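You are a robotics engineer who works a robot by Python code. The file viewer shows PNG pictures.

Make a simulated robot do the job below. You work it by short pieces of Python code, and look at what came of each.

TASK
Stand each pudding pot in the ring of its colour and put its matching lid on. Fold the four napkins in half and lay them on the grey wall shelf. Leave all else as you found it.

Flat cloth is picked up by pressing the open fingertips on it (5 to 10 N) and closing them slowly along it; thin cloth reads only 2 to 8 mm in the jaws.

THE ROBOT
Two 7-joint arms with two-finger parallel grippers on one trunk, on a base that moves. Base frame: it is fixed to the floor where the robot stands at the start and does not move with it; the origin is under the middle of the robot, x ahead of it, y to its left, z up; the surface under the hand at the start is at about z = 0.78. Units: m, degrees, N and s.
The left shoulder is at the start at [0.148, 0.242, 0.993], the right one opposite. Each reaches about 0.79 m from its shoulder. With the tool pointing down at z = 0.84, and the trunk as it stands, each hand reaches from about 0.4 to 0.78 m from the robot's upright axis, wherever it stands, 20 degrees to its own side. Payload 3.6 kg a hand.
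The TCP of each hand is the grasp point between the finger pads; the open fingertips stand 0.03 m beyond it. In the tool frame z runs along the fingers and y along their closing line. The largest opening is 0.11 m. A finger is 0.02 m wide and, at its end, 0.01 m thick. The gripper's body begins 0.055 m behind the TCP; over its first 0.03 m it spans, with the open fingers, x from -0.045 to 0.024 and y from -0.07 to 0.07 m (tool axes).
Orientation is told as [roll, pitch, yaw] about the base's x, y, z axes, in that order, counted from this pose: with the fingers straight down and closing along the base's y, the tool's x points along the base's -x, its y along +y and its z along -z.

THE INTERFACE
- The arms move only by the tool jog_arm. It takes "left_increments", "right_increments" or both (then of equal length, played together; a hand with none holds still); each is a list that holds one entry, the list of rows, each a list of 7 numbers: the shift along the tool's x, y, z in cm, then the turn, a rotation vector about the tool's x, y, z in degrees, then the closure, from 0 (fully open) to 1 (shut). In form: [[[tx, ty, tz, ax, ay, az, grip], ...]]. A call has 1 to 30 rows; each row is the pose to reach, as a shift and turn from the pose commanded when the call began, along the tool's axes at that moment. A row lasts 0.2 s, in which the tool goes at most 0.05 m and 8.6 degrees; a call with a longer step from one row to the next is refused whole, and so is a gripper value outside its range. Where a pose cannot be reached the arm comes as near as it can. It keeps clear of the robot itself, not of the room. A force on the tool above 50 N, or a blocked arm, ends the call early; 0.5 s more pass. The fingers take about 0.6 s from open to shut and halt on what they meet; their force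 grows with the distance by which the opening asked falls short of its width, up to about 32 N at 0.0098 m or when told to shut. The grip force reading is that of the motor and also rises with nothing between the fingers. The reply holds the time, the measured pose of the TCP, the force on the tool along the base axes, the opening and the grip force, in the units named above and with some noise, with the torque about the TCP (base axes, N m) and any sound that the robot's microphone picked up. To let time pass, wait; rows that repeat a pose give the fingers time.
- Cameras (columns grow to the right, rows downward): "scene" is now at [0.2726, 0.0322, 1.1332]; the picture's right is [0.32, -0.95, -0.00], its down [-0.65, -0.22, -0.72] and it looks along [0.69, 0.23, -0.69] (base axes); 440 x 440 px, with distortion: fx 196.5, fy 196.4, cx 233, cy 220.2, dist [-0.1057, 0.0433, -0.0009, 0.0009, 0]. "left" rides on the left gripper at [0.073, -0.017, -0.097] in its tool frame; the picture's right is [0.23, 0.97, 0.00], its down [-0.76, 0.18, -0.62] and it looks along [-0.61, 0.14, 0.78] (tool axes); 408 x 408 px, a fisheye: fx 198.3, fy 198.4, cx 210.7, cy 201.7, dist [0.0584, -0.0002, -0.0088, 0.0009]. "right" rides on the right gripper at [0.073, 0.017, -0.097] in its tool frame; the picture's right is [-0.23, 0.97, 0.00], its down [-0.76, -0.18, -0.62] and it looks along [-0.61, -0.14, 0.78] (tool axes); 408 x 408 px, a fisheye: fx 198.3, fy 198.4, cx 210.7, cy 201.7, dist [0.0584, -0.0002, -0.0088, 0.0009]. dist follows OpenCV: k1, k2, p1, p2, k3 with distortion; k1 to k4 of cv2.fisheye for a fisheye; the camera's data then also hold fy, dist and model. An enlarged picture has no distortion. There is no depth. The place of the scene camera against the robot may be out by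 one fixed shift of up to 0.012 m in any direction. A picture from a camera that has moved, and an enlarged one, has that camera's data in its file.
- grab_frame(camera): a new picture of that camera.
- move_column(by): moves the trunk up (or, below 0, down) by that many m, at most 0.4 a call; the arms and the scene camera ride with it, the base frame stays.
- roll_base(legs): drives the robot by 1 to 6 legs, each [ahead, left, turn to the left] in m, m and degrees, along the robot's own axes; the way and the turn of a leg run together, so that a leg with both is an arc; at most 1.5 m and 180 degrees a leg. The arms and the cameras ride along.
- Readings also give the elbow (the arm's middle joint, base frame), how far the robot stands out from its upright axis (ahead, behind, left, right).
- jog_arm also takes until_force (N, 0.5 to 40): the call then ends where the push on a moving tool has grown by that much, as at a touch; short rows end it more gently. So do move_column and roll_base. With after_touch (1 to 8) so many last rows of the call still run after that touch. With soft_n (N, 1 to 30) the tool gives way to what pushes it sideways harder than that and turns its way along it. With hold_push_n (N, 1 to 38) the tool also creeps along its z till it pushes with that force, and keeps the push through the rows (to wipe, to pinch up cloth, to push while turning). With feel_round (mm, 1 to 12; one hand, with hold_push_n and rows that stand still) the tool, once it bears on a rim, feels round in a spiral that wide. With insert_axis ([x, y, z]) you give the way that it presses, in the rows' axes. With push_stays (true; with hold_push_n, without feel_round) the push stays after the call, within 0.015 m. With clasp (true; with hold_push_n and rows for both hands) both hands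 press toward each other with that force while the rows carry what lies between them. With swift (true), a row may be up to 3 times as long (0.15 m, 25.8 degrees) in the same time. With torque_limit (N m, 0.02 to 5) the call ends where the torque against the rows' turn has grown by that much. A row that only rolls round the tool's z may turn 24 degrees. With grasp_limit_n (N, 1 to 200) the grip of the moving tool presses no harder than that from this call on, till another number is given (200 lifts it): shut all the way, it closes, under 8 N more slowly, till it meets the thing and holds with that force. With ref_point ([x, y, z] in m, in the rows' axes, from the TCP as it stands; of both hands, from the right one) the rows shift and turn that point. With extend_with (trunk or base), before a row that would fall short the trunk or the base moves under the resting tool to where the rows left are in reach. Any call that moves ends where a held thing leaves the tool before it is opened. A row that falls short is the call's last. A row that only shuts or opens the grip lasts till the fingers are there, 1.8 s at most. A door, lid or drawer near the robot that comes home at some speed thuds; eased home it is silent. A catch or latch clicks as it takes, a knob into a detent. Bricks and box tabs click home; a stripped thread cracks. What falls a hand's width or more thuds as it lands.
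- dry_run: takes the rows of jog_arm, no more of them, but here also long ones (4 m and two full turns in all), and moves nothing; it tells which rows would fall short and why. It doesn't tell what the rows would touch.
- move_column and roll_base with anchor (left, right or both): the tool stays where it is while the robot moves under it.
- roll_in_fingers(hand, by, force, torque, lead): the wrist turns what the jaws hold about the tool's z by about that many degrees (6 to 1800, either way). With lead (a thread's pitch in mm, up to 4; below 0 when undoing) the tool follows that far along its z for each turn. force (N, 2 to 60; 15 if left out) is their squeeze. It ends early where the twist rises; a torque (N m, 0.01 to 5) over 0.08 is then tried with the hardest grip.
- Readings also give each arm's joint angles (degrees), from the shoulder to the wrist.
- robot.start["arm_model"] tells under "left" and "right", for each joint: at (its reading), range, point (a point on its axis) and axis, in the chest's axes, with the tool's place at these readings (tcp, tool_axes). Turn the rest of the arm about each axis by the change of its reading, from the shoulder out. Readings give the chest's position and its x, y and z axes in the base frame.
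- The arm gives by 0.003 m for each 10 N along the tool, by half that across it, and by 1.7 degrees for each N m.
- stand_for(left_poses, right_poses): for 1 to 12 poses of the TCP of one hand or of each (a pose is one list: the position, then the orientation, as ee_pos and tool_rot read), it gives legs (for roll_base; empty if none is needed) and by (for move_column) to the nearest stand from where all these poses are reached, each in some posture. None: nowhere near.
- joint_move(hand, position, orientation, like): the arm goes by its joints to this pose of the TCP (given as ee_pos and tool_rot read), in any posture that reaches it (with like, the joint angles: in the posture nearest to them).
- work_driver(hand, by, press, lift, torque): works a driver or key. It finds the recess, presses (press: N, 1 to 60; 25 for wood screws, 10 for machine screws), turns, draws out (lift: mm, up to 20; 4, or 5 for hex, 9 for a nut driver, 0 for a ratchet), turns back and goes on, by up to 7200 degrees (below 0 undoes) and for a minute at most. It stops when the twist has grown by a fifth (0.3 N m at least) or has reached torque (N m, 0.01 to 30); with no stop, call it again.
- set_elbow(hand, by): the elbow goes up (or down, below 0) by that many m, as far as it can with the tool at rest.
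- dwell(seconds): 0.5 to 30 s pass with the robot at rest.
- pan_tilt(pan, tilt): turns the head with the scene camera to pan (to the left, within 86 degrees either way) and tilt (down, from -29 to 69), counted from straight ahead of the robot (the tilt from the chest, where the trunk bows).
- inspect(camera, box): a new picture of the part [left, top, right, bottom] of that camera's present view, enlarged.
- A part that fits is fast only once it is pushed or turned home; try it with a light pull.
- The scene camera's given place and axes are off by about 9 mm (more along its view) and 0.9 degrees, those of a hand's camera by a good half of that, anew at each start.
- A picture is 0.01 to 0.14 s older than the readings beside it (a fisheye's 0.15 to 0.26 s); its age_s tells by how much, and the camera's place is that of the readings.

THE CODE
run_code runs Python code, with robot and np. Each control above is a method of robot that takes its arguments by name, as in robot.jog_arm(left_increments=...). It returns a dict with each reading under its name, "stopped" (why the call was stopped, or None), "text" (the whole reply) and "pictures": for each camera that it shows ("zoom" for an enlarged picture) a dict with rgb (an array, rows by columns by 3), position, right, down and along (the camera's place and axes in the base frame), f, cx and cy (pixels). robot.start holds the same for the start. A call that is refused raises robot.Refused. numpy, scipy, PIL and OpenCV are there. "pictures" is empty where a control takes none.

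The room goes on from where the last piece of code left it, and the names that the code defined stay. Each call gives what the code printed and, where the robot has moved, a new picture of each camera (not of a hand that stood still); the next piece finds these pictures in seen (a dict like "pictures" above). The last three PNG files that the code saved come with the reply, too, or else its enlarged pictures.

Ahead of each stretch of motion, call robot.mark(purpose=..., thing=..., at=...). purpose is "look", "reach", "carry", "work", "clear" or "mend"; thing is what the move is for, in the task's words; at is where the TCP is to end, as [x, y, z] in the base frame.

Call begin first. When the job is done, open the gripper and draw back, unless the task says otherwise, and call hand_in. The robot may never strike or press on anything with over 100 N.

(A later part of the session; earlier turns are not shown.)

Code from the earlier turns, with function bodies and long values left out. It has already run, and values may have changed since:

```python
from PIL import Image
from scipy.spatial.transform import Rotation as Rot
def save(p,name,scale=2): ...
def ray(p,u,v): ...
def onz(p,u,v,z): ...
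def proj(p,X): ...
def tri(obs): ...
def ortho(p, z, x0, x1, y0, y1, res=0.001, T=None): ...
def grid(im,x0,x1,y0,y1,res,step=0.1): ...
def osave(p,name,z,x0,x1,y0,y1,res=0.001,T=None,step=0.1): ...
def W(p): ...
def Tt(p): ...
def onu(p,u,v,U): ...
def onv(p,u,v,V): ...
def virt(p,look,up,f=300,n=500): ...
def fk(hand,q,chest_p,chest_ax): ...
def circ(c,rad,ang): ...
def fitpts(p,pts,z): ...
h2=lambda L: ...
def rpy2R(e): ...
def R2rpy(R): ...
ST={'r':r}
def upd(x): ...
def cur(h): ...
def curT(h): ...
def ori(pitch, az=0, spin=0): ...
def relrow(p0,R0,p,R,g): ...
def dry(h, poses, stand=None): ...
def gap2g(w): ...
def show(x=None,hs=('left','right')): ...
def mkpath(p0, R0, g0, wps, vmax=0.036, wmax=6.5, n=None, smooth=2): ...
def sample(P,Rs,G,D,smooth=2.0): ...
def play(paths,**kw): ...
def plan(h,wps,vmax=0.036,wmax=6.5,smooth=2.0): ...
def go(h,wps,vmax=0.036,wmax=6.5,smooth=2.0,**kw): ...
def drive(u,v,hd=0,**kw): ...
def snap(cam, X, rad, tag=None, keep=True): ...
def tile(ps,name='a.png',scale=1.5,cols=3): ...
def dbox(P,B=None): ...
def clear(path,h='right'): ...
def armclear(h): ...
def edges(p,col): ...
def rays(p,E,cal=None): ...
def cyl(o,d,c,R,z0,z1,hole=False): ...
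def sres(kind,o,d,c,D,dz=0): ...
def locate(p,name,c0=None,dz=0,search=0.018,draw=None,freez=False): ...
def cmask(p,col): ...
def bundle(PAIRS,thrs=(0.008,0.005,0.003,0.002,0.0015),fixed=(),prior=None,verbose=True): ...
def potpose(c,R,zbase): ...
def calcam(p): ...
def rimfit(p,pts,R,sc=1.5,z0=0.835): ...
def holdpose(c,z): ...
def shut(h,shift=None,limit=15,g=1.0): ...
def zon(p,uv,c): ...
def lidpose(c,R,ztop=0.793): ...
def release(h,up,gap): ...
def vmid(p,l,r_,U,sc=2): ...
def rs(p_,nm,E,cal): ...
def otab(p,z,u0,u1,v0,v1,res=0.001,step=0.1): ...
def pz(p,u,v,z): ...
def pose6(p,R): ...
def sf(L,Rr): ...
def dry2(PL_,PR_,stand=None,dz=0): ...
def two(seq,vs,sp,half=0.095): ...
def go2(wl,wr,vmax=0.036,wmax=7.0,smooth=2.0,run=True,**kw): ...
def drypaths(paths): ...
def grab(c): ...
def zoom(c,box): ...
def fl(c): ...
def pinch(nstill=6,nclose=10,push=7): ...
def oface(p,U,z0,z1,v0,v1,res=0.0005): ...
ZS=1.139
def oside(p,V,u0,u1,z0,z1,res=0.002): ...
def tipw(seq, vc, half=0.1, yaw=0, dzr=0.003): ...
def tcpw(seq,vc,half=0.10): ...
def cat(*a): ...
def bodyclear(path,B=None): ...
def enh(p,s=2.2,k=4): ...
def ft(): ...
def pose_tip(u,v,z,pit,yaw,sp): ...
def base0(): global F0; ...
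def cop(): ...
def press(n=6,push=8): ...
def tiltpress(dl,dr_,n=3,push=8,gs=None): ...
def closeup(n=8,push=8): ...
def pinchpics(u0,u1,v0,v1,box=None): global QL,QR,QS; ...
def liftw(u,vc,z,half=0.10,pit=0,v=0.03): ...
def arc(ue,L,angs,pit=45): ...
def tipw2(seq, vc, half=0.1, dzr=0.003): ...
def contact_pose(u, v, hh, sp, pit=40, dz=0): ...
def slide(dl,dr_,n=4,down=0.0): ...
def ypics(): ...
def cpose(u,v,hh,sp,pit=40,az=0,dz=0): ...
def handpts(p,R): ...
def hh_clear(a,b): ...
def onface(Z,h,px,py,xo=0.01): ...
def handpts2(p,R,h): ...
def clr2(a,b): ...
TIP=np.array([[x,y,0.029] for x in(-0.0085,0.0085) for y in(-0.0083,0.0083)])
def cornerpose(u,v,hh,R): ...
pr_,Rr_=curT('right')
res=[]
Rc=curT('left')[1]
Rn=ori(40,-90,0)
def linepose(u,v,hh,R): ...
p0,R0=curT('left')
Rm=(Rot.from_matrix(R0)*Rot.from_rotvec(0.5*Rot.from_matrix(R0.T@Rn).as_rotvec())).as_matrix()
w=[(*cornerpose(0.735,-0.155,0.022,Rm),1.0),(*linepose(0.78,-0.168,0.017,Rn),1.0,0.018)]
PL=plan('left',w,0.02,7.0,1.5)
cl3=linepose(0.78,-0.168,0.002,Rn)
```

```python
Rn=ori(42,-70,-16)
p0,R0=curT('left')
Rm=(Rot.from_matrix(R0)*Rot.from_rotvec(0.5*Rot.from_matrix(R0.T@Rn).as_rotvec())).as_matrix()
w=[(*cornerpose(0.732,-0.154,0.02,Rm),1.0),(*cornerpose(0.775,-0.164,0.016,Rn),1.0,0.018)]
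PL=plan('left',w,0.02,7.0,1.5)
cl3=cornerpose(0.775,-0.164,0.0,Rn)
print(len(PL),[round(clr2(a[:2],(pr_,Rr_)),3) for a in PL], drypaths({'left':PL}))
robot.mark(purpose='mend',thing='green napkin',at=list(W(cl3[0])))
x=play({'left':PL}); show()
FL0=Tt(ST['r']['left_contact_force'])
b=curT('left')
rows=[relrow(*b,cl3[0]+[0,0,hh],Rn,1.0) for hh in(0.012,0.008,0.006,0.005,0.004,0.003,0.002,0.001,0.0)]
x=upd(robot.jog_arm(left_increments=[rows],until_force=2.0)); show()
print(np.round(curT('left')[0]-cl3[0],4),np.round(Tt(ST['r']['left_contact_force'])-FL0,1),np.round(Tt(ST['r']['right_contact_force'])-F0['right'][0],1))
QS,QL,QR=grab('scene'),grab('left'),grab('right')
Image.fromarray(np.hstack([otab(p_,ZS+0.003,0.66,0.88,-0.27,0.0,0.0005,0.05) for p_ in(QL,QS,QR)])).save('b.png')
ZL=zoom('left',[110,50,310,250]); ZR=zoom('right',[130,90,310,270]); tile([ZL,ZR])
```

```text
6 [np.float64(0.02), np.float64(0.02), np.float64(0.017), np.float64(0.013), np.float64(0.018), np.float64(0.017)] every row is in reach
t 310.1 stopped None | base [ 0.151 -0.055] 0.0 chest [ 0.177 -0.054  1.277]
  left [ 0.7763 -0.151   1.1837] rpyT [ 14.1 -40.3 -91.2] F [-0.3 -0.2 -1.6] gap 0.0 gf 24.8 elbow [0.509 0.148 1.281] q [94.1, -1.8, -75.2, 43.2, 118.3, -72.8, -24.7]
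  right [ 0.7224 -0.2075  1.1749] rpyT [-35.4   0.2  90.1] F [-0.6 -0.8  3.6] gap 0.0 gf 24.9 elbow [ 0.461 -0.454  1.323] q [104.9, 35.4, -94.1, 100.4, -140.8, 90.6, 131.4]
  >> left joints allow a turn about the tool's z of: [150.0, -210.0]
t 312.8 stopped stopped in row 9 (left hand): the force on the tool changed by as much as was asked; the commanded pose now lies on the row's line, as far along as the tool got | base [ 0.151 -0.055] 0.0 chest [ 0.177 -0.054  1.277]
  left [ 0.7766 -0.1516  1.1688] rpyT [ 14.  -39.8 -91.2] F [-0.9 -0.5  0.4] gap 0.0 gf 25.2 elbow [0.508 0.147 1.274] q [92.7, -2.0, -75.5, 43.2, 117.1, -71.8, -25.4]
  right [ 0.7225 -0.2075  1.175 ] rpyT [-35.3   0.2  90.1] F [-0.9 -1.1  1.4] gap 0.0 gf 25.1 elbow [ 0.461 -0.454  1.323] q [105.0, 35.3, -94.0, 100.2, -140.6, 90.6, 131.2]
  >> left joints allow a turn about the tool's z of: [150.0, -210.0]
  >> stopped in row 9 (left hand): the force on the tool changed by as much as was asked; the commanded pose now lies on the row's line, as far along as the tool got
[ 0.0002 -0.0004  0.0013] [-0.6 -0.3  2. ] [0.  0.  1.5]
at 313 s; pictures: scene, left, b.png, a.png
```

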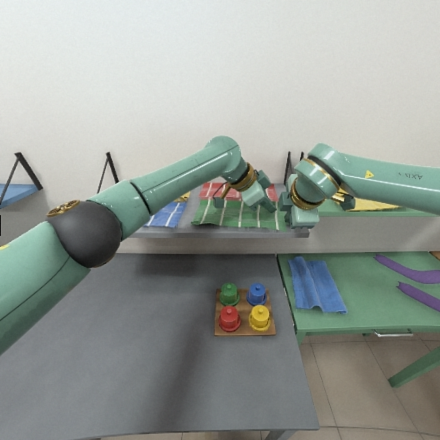

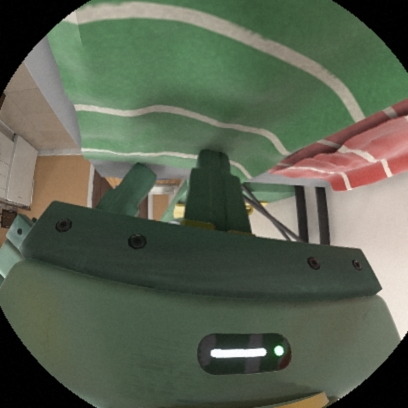

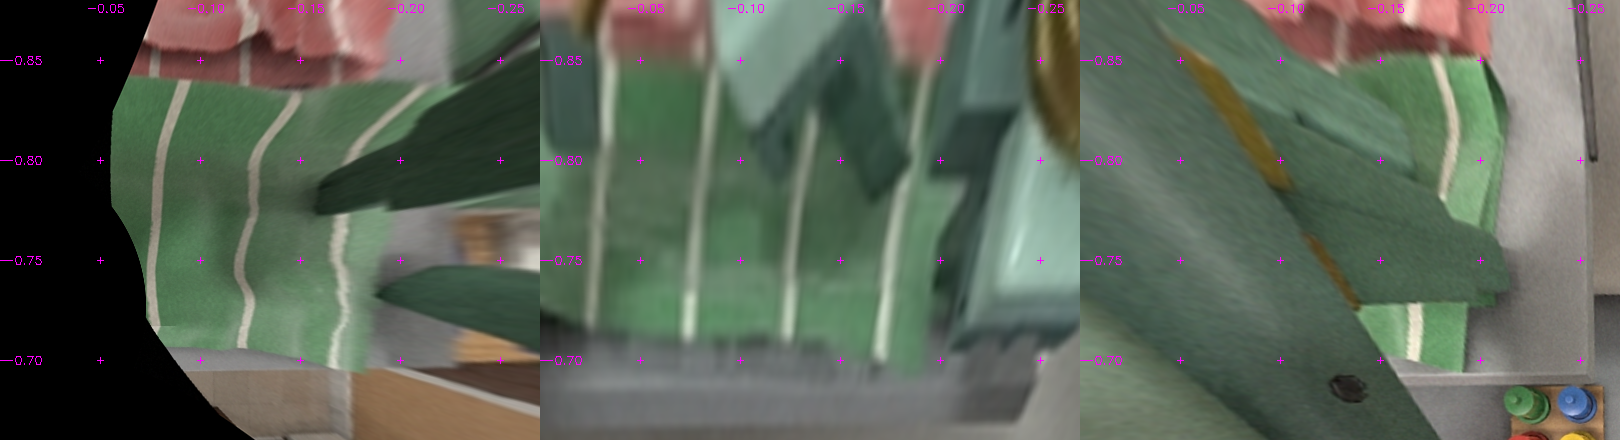

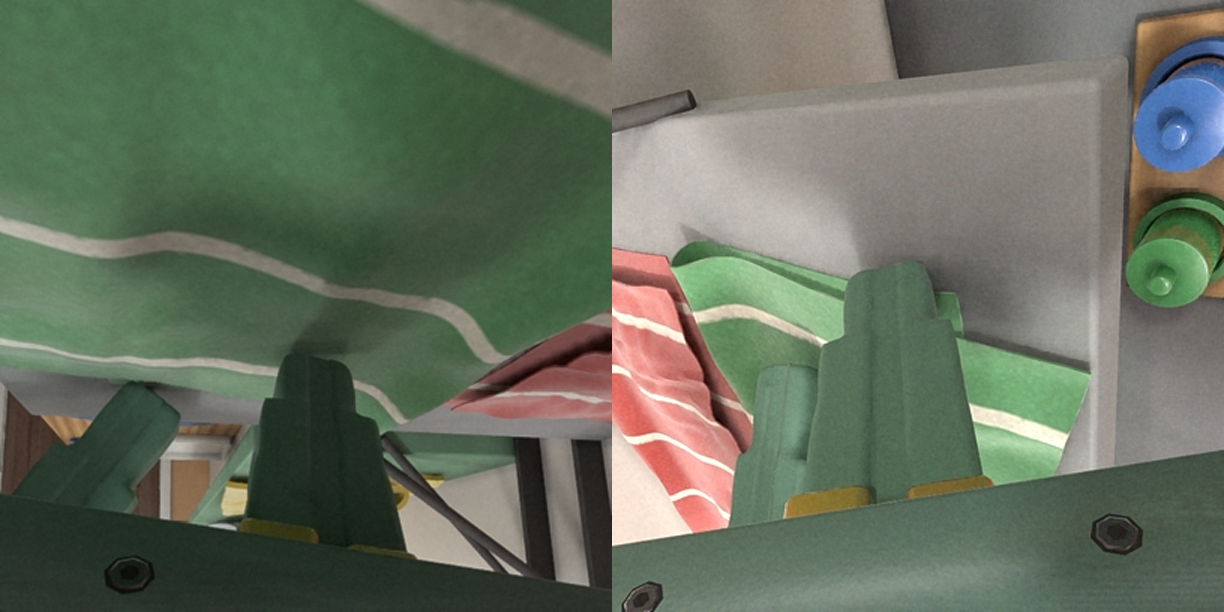

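```python
bl=curT('left');br=curT('right');n=5
rl=[relrow(*bl,bl[0],bl[1],1.0)]+[relrow(*bl,bl[0]+np.array([0.025,-0.003,0])*k/n,bl[1],1.0) for k in range(1,n+1)]
rr=[relrow(*br,br[0]-[0,0,0.0008],br[1],1.0)]+[relrow(*br,br[0]+np.array([-0.005,0,0])*k/n-[0,0,0.0008],br[1],1.0) for k in range(1,n+1)]
robot.mark(purpose='mend',thing='green napkin',at=list(W(bl[0]+[0.025,-0.003,0])))
x=upd(robot.jog_arm(left_increments=[rl],right_increments=[rr])); show()
print(np.round(curT('left')[0]-cl3[0],4),np.round(Tt(ST['r']['left_contact_force'])-FL0,1),np.round(Tt(ST['r']['right_contact_force'])-F0['right'][0],1))
QS,QL,QR=grab('scene'),grab('left'),grab('right')
Image.fromarray(np.hstack([otab(p_,ZS+0.003,0.66,0.88,-0.27,0.07,0.0006,0.05) for p_ in(QL,QS,QR)])).save('b.png')
ZL=zoom('scene',[185,150,305,270]); ZR=zoom('right',[130,90,310,270]); tile([ZL,ZR])
```

```text
t 314.5 stopped None | base [ 0.151 -0.055] 0.0 chest [ 0.176 -0.053  1.279]
  left [ 0.8002 -0.1538  1.1701] rpyT [ 14.1 -40.1 -91.4] F [-1.  -0.1  5.1] gap 0.0 gf 25.0 elbow [0.491 0.079 1.292] q [94.7, -15.1, -64.8, 14.2, 116.8, -77.2, -41.0]
  right [ 0.7168 -0.2074  1.175 ] rpyT [-35.3   0.3  90. ] F [-0.9 -1.4  1.2] gap 0.0 gf 25.2 elbow [ 0.459 -0.456  1.325] q [104.9, 35.8, -94.2, 101.6, -141.1, 91.0, 132.0]
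  >> left joints allow a turn about the tool's z of: [130.0, -210.0]
  >> right joints allow a turn about the tool's z of: [60.0, -330.0]
[ 0.0238 -0.0027  0.0026] [-0.7  0.1  6.7] [ 0.  -0.3  1.3]
at 315 s; pictures: scene, right, left, b.png, a.png
```

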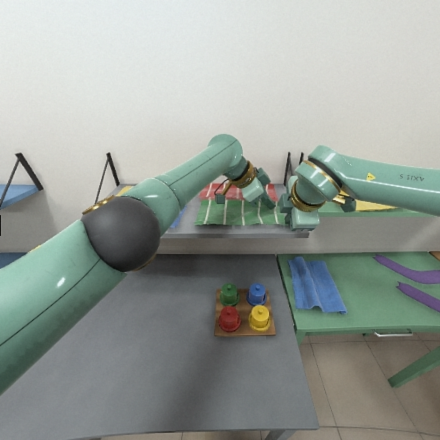

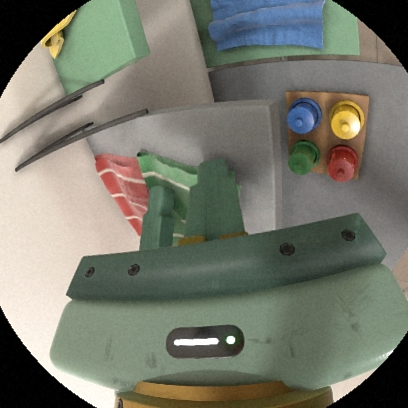

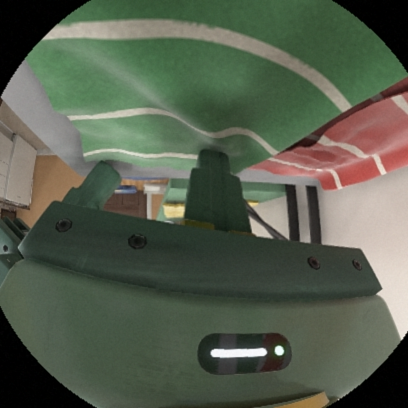

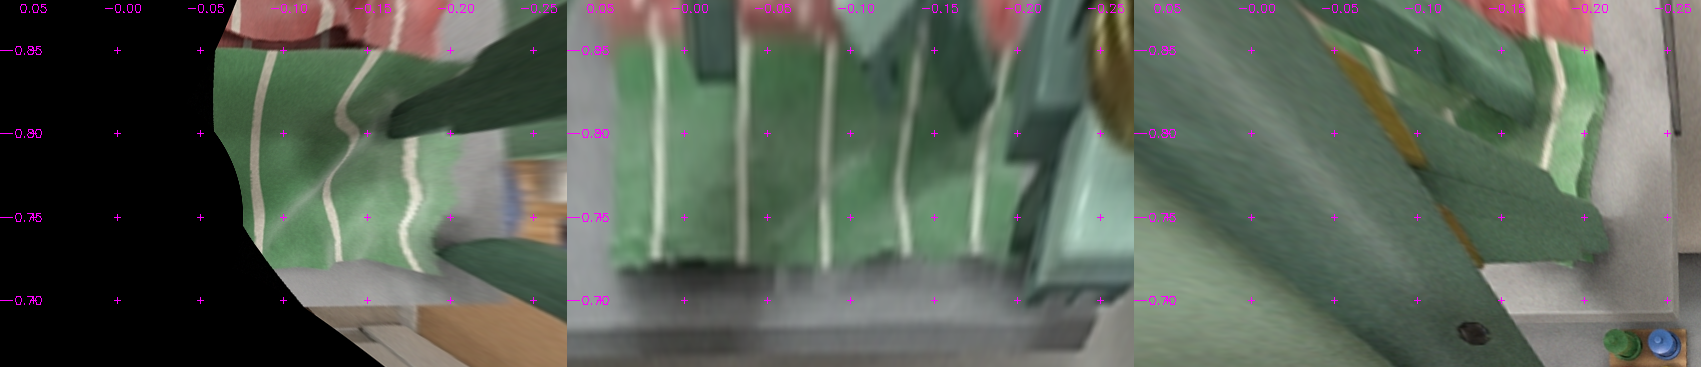

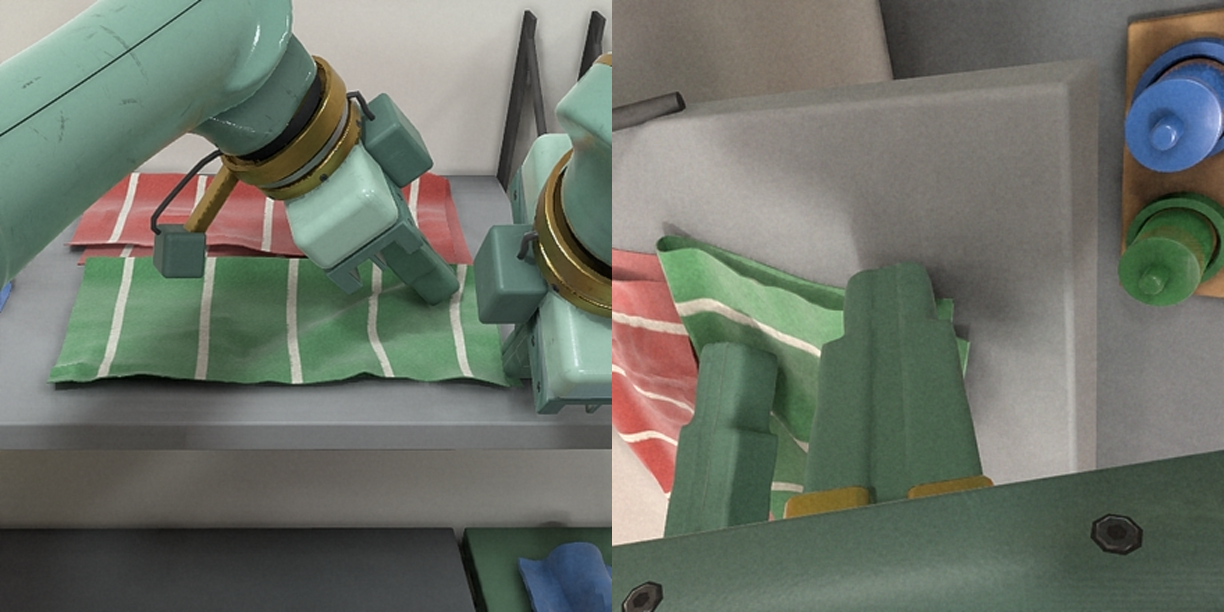

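```python
bl=curT('left');br=curT('right')
wl=[(bl[0]+[-0.001,0,0.012],bl[1],1.0,0.008),(bl[0]+[-0.03,0.03,0.04],ori(36,-55,-32),1.0,0.02)]
wr=[(br[0]+[0,-0.002,0.012],br[1],1.0,0.008),(br[0]+[-0.012,-0.008,0.04],br[1],1.0,0.02)]
P=go2(wl,wr,vmax=0.02,smooth=1.0,run=False); print(len(P['left']),drypaths(P),[round(clr2(a[:2],b[:2]),3) for a,b in zip(P['left'],P['right'])])
robot.mark(purpose='clear',thing='green napkin',at=list(W(wl[-1][0])))
x=play(P); show()
QS,QL,QR=grab('scene'),grab('left'),grab('right')
Image.fromarray(np.hstack([otab(p_,ZS+0.003,0.66,0.88,-0.27,0.07,0.0006,0.05) for p_ in(QL,QS,QR)])).save('b.png')
ZL=zoom('scene',[185,150,305,270]); ZR=zoom('right',[120,80,300,260]); tile([ZL,ZR])
```

```text
6 every row is in reach [np.float64(0.026), np.float64(0.027), np.float64(0.03), np.float64(0.035), np.float64(0.039), np.float64(0.039)]
t 316.8 stopped None | base [ 0.151 -0.055] 0.0 chest [ 0.177 -0.054  1.277]
  left [ 0.772  -0.1254  1.2104] rpyT [ 20.8 -29.8 -92.2] F [-0.  -0.1 -1.1] gap 0.0 gf 25.3 elbow [0.509 0.168 1.305] q [98.8, 2.0, -77.7, 53.2, 110.4, -78.9, -12.9]
  right [ 0.7057 -0.216   1.2139] rpyT [-35.3   0.2  90.1] F [-1.3 -1.4 -0.4] gap 0.0 gf 24.4 elbow [ 0.45  -0.465  1.344] q [109.8, 37.6, -92.6, 103.2, -137.7, 95.1, 128.6]
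  >> left joints allow a turn about the tool's z of: [160.0, -210.0]
  >> right joints allow a turn about the tool's z of: [60.0, -320.0]
at 317 s; pictures: scene, right, left, b.png, a.png
```

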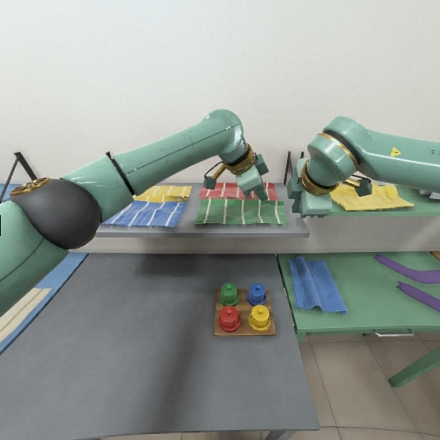

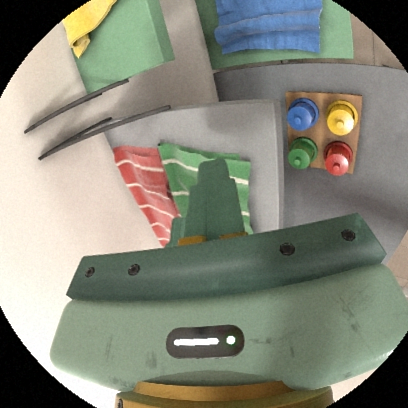

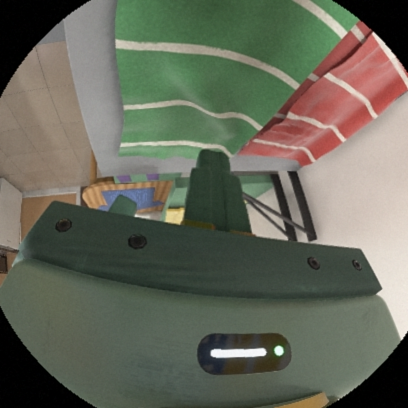

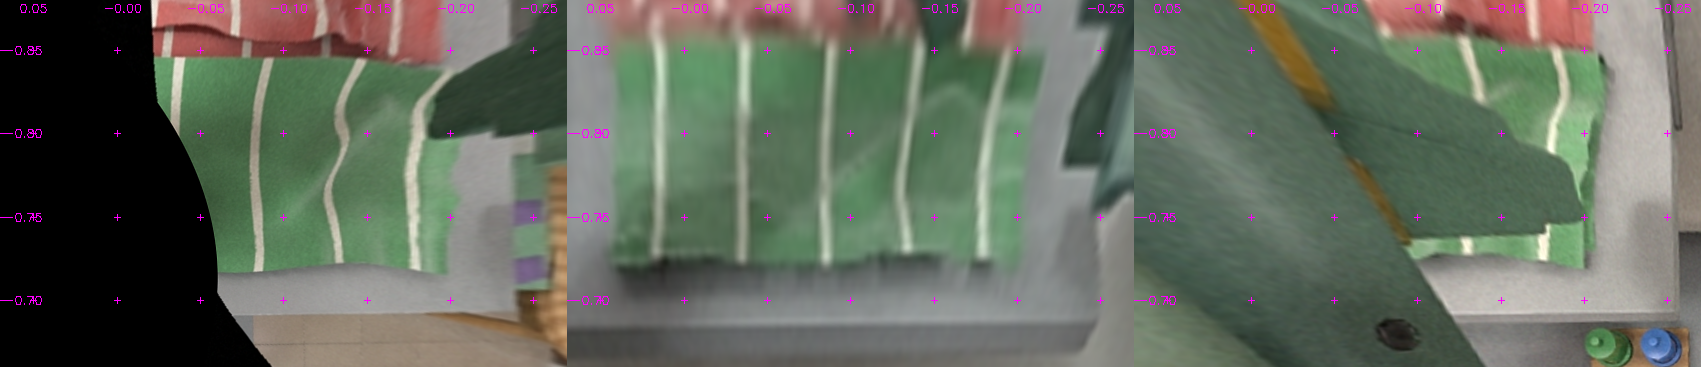

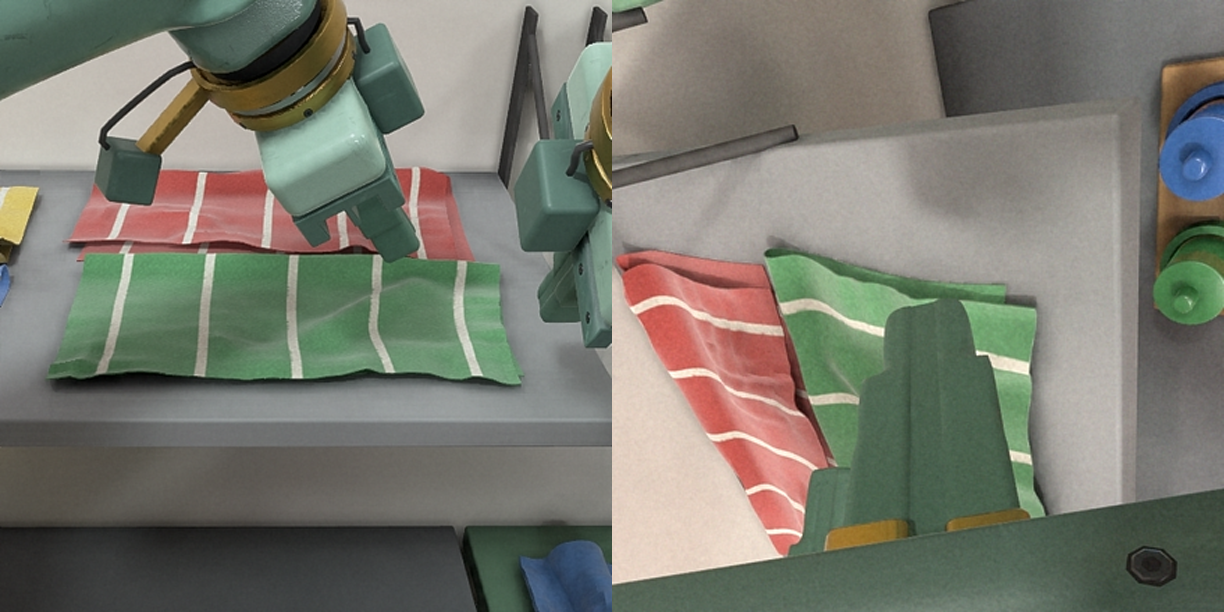

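```python
wl=[([0.70,0.0,1.235],ori(22,-20,-70),0.6),([0.60,0.16,1.205],ori(8,0,-85),0.2),([0.52,0.27,1.10],ori(0,0,-85),0.0)]
wr=[([0.66,-0.24,1.225],ori(25,0,90),0.6),([0.58,-0.29,1.19],ori(10,0,85),0.2),([0.52,-0.34,1.10],ori(0,0,80),0.0)]
P=go2(wl,wr,vmax=0.04,run=False); print(len(P['left']),drypaths(P),bodyclear(P['left']),bodyclear(P['right']))
print([np.round(a[0],3) for a in P['right']])
```

```text
15 every row is in reach 0.039 0.034
[array([ 0.702, -0.218,  1.215]), array([ 0.693, -0.222,  1.217]), array([ 0.681, -0.229,  1.22 ]), array([ 0.669, -0.235,  1.222]), array([ 0.655, -0.243,  1.221]), array([ 0.639, -0.253,  1.216]), array([ 0.623, -0.263,  1.209]), array([ 0.607, -0.273,  1.202]), array([ 0.59 , -0.284,  1.194]), array([ 0.575, -0.295,  1.18 ]), array([ 0.561, -0.306,  1.162]), array([ 0.547, -0.317,  1.141]), array([ 0.534, -0.329,  1.121]), array([ 0.524, -0.337,  1.106]), array([ 0.52, -0.34,  1.1 ])]
at 317 s; pictures: scene
```

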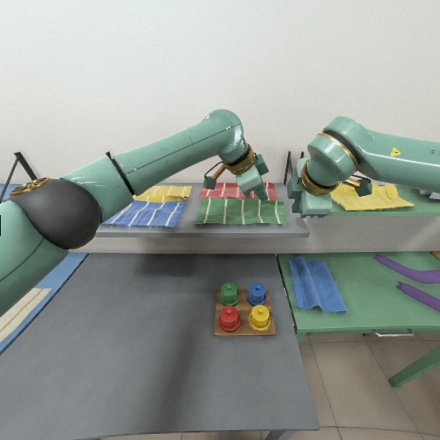

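```python
robot.mark(purpose='clear',thing='green napkin',at=list(W([0.52,0.27,1.10])))
x=play(P); show()
QS=grab('scene')
Z1=zoom('scene',[70,130,200,260]); Z2=zoom('scene',[180,140,310,270]); Z3=zoom('scene',[205,270,285,350])
tile([Z1,Z2,Z3])
Image.fromarray(np.hstack([otab(Z1,ZS+0.004,0.66,1.02,0.06,0.40,0.0006,0.05),otab(Z2,ZS+0.004,0.66,1.02,-0.27,0.07,0.0006,0.05)])).save('b.png')
```

```text
t 321.0 stopped None | base [ 0.151 -0.055] 0.0 chest [ 0.177 -0.054  1.278]
  left [0.5199 0.2714 1.1008] rpyT [  0.1   0.2 -85.2] F [ 0.1 -0.4 -0.3] gap 0.1088 gf 0.1 elbow [0.317 0.477 1.292] q [104.3, 73.2, -98.1, 124.4, 127.8, -108.9, 1.2]
  right [ 0.52   -0.3392  1.0998] rpyT [-0.4  0.2 80.1] F [0. 0. 0.] gap 0.1088 gf 0.1 elbow [ 0.345 -0.57   1.294] q [102.6, 66.1, -96.5, 125.7, -121.7, 107.9, 124.4]
  >> left joints allow a turn about the tool's z of: [180.0, -180.0]
  >> right joints allow a turn about the tool's z of: [50.0, -300.0]
at 321 s; pictures: scene, right, left, a.png, b.png
```

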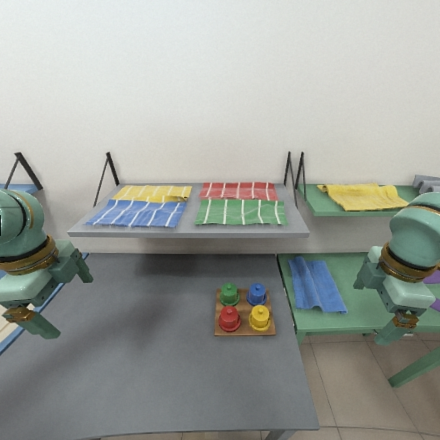

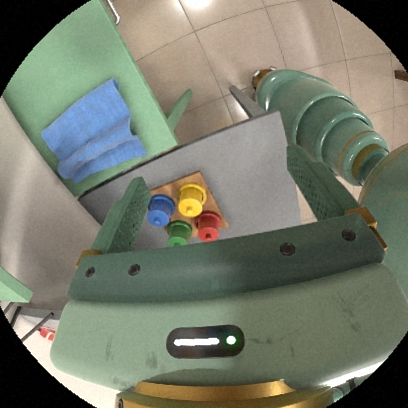

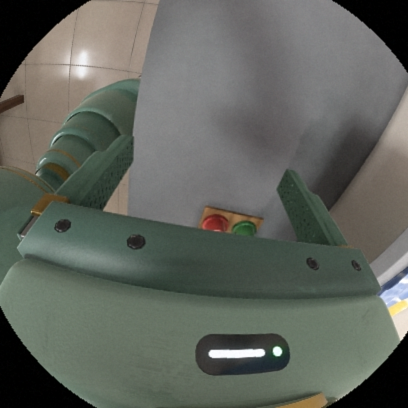

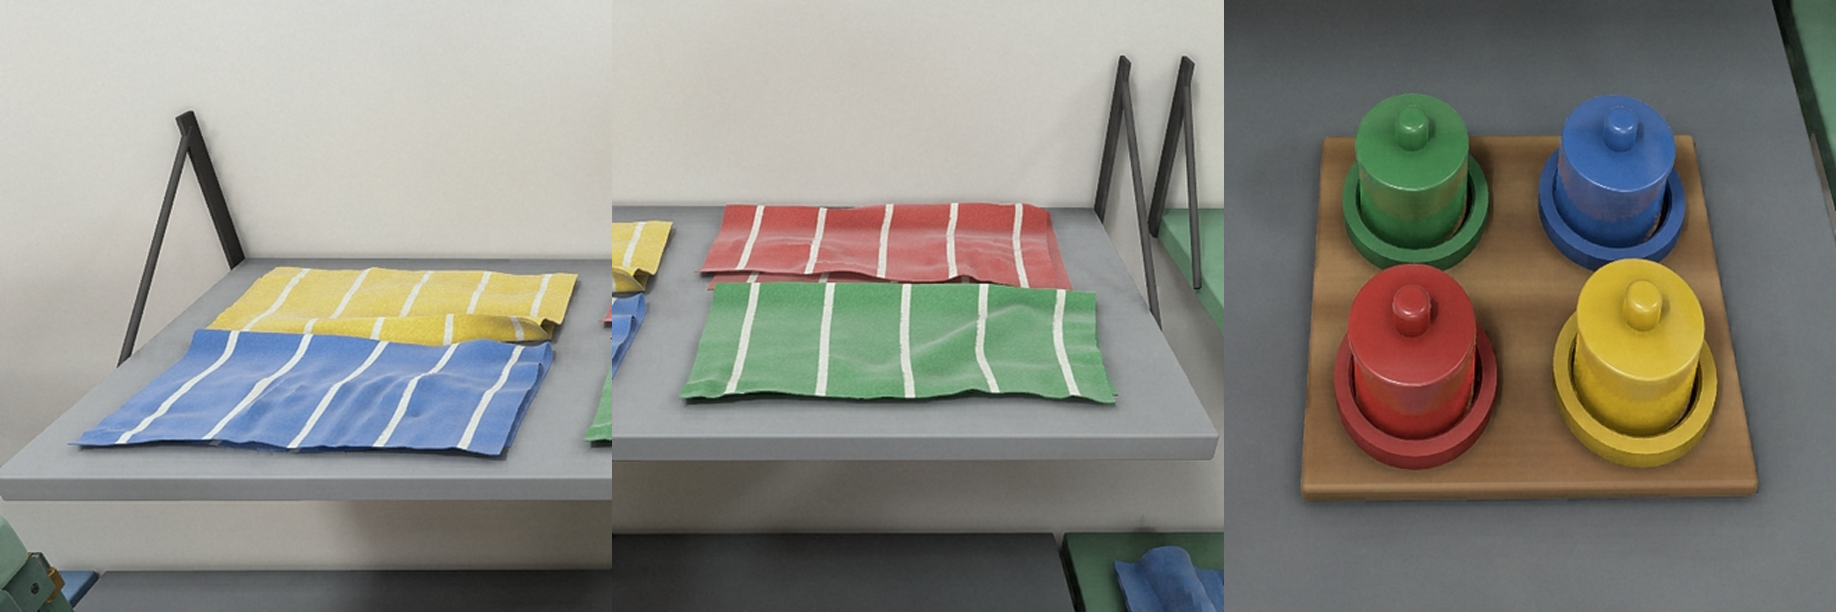

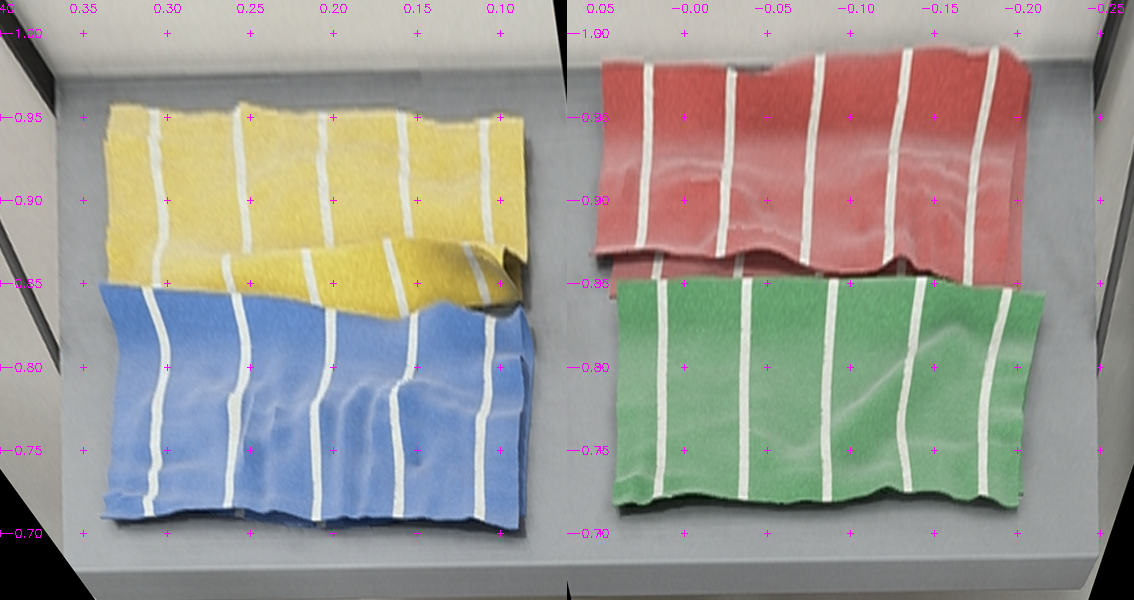

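```python
tile([zoom('scene',[165,190,215,240]),zoom('scene',[250,185,300,235]),zoom('scene',[80,185,130,235])])
```

```text
at 321 s; pictures: a.png
```

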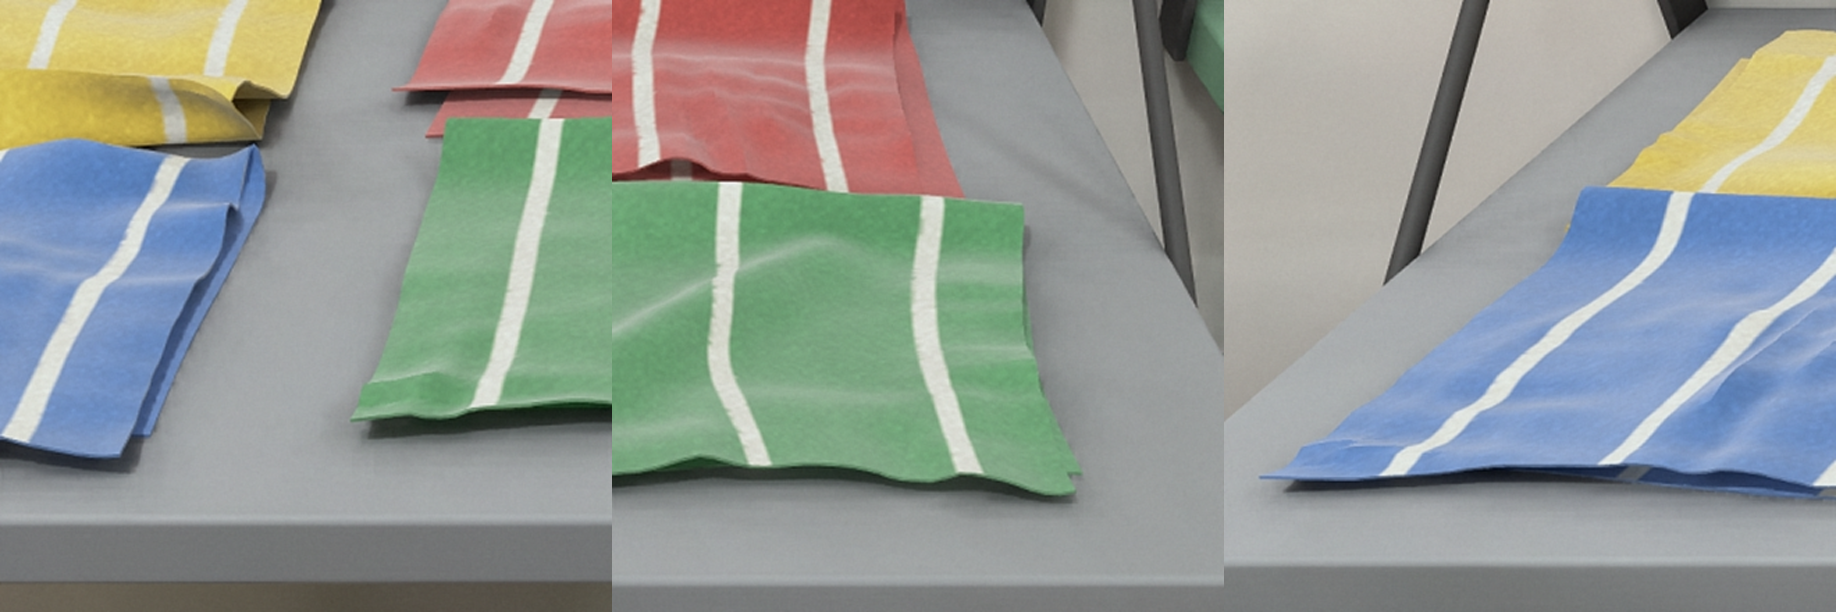

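Request:
hand_in()

```text
Handed in.
```

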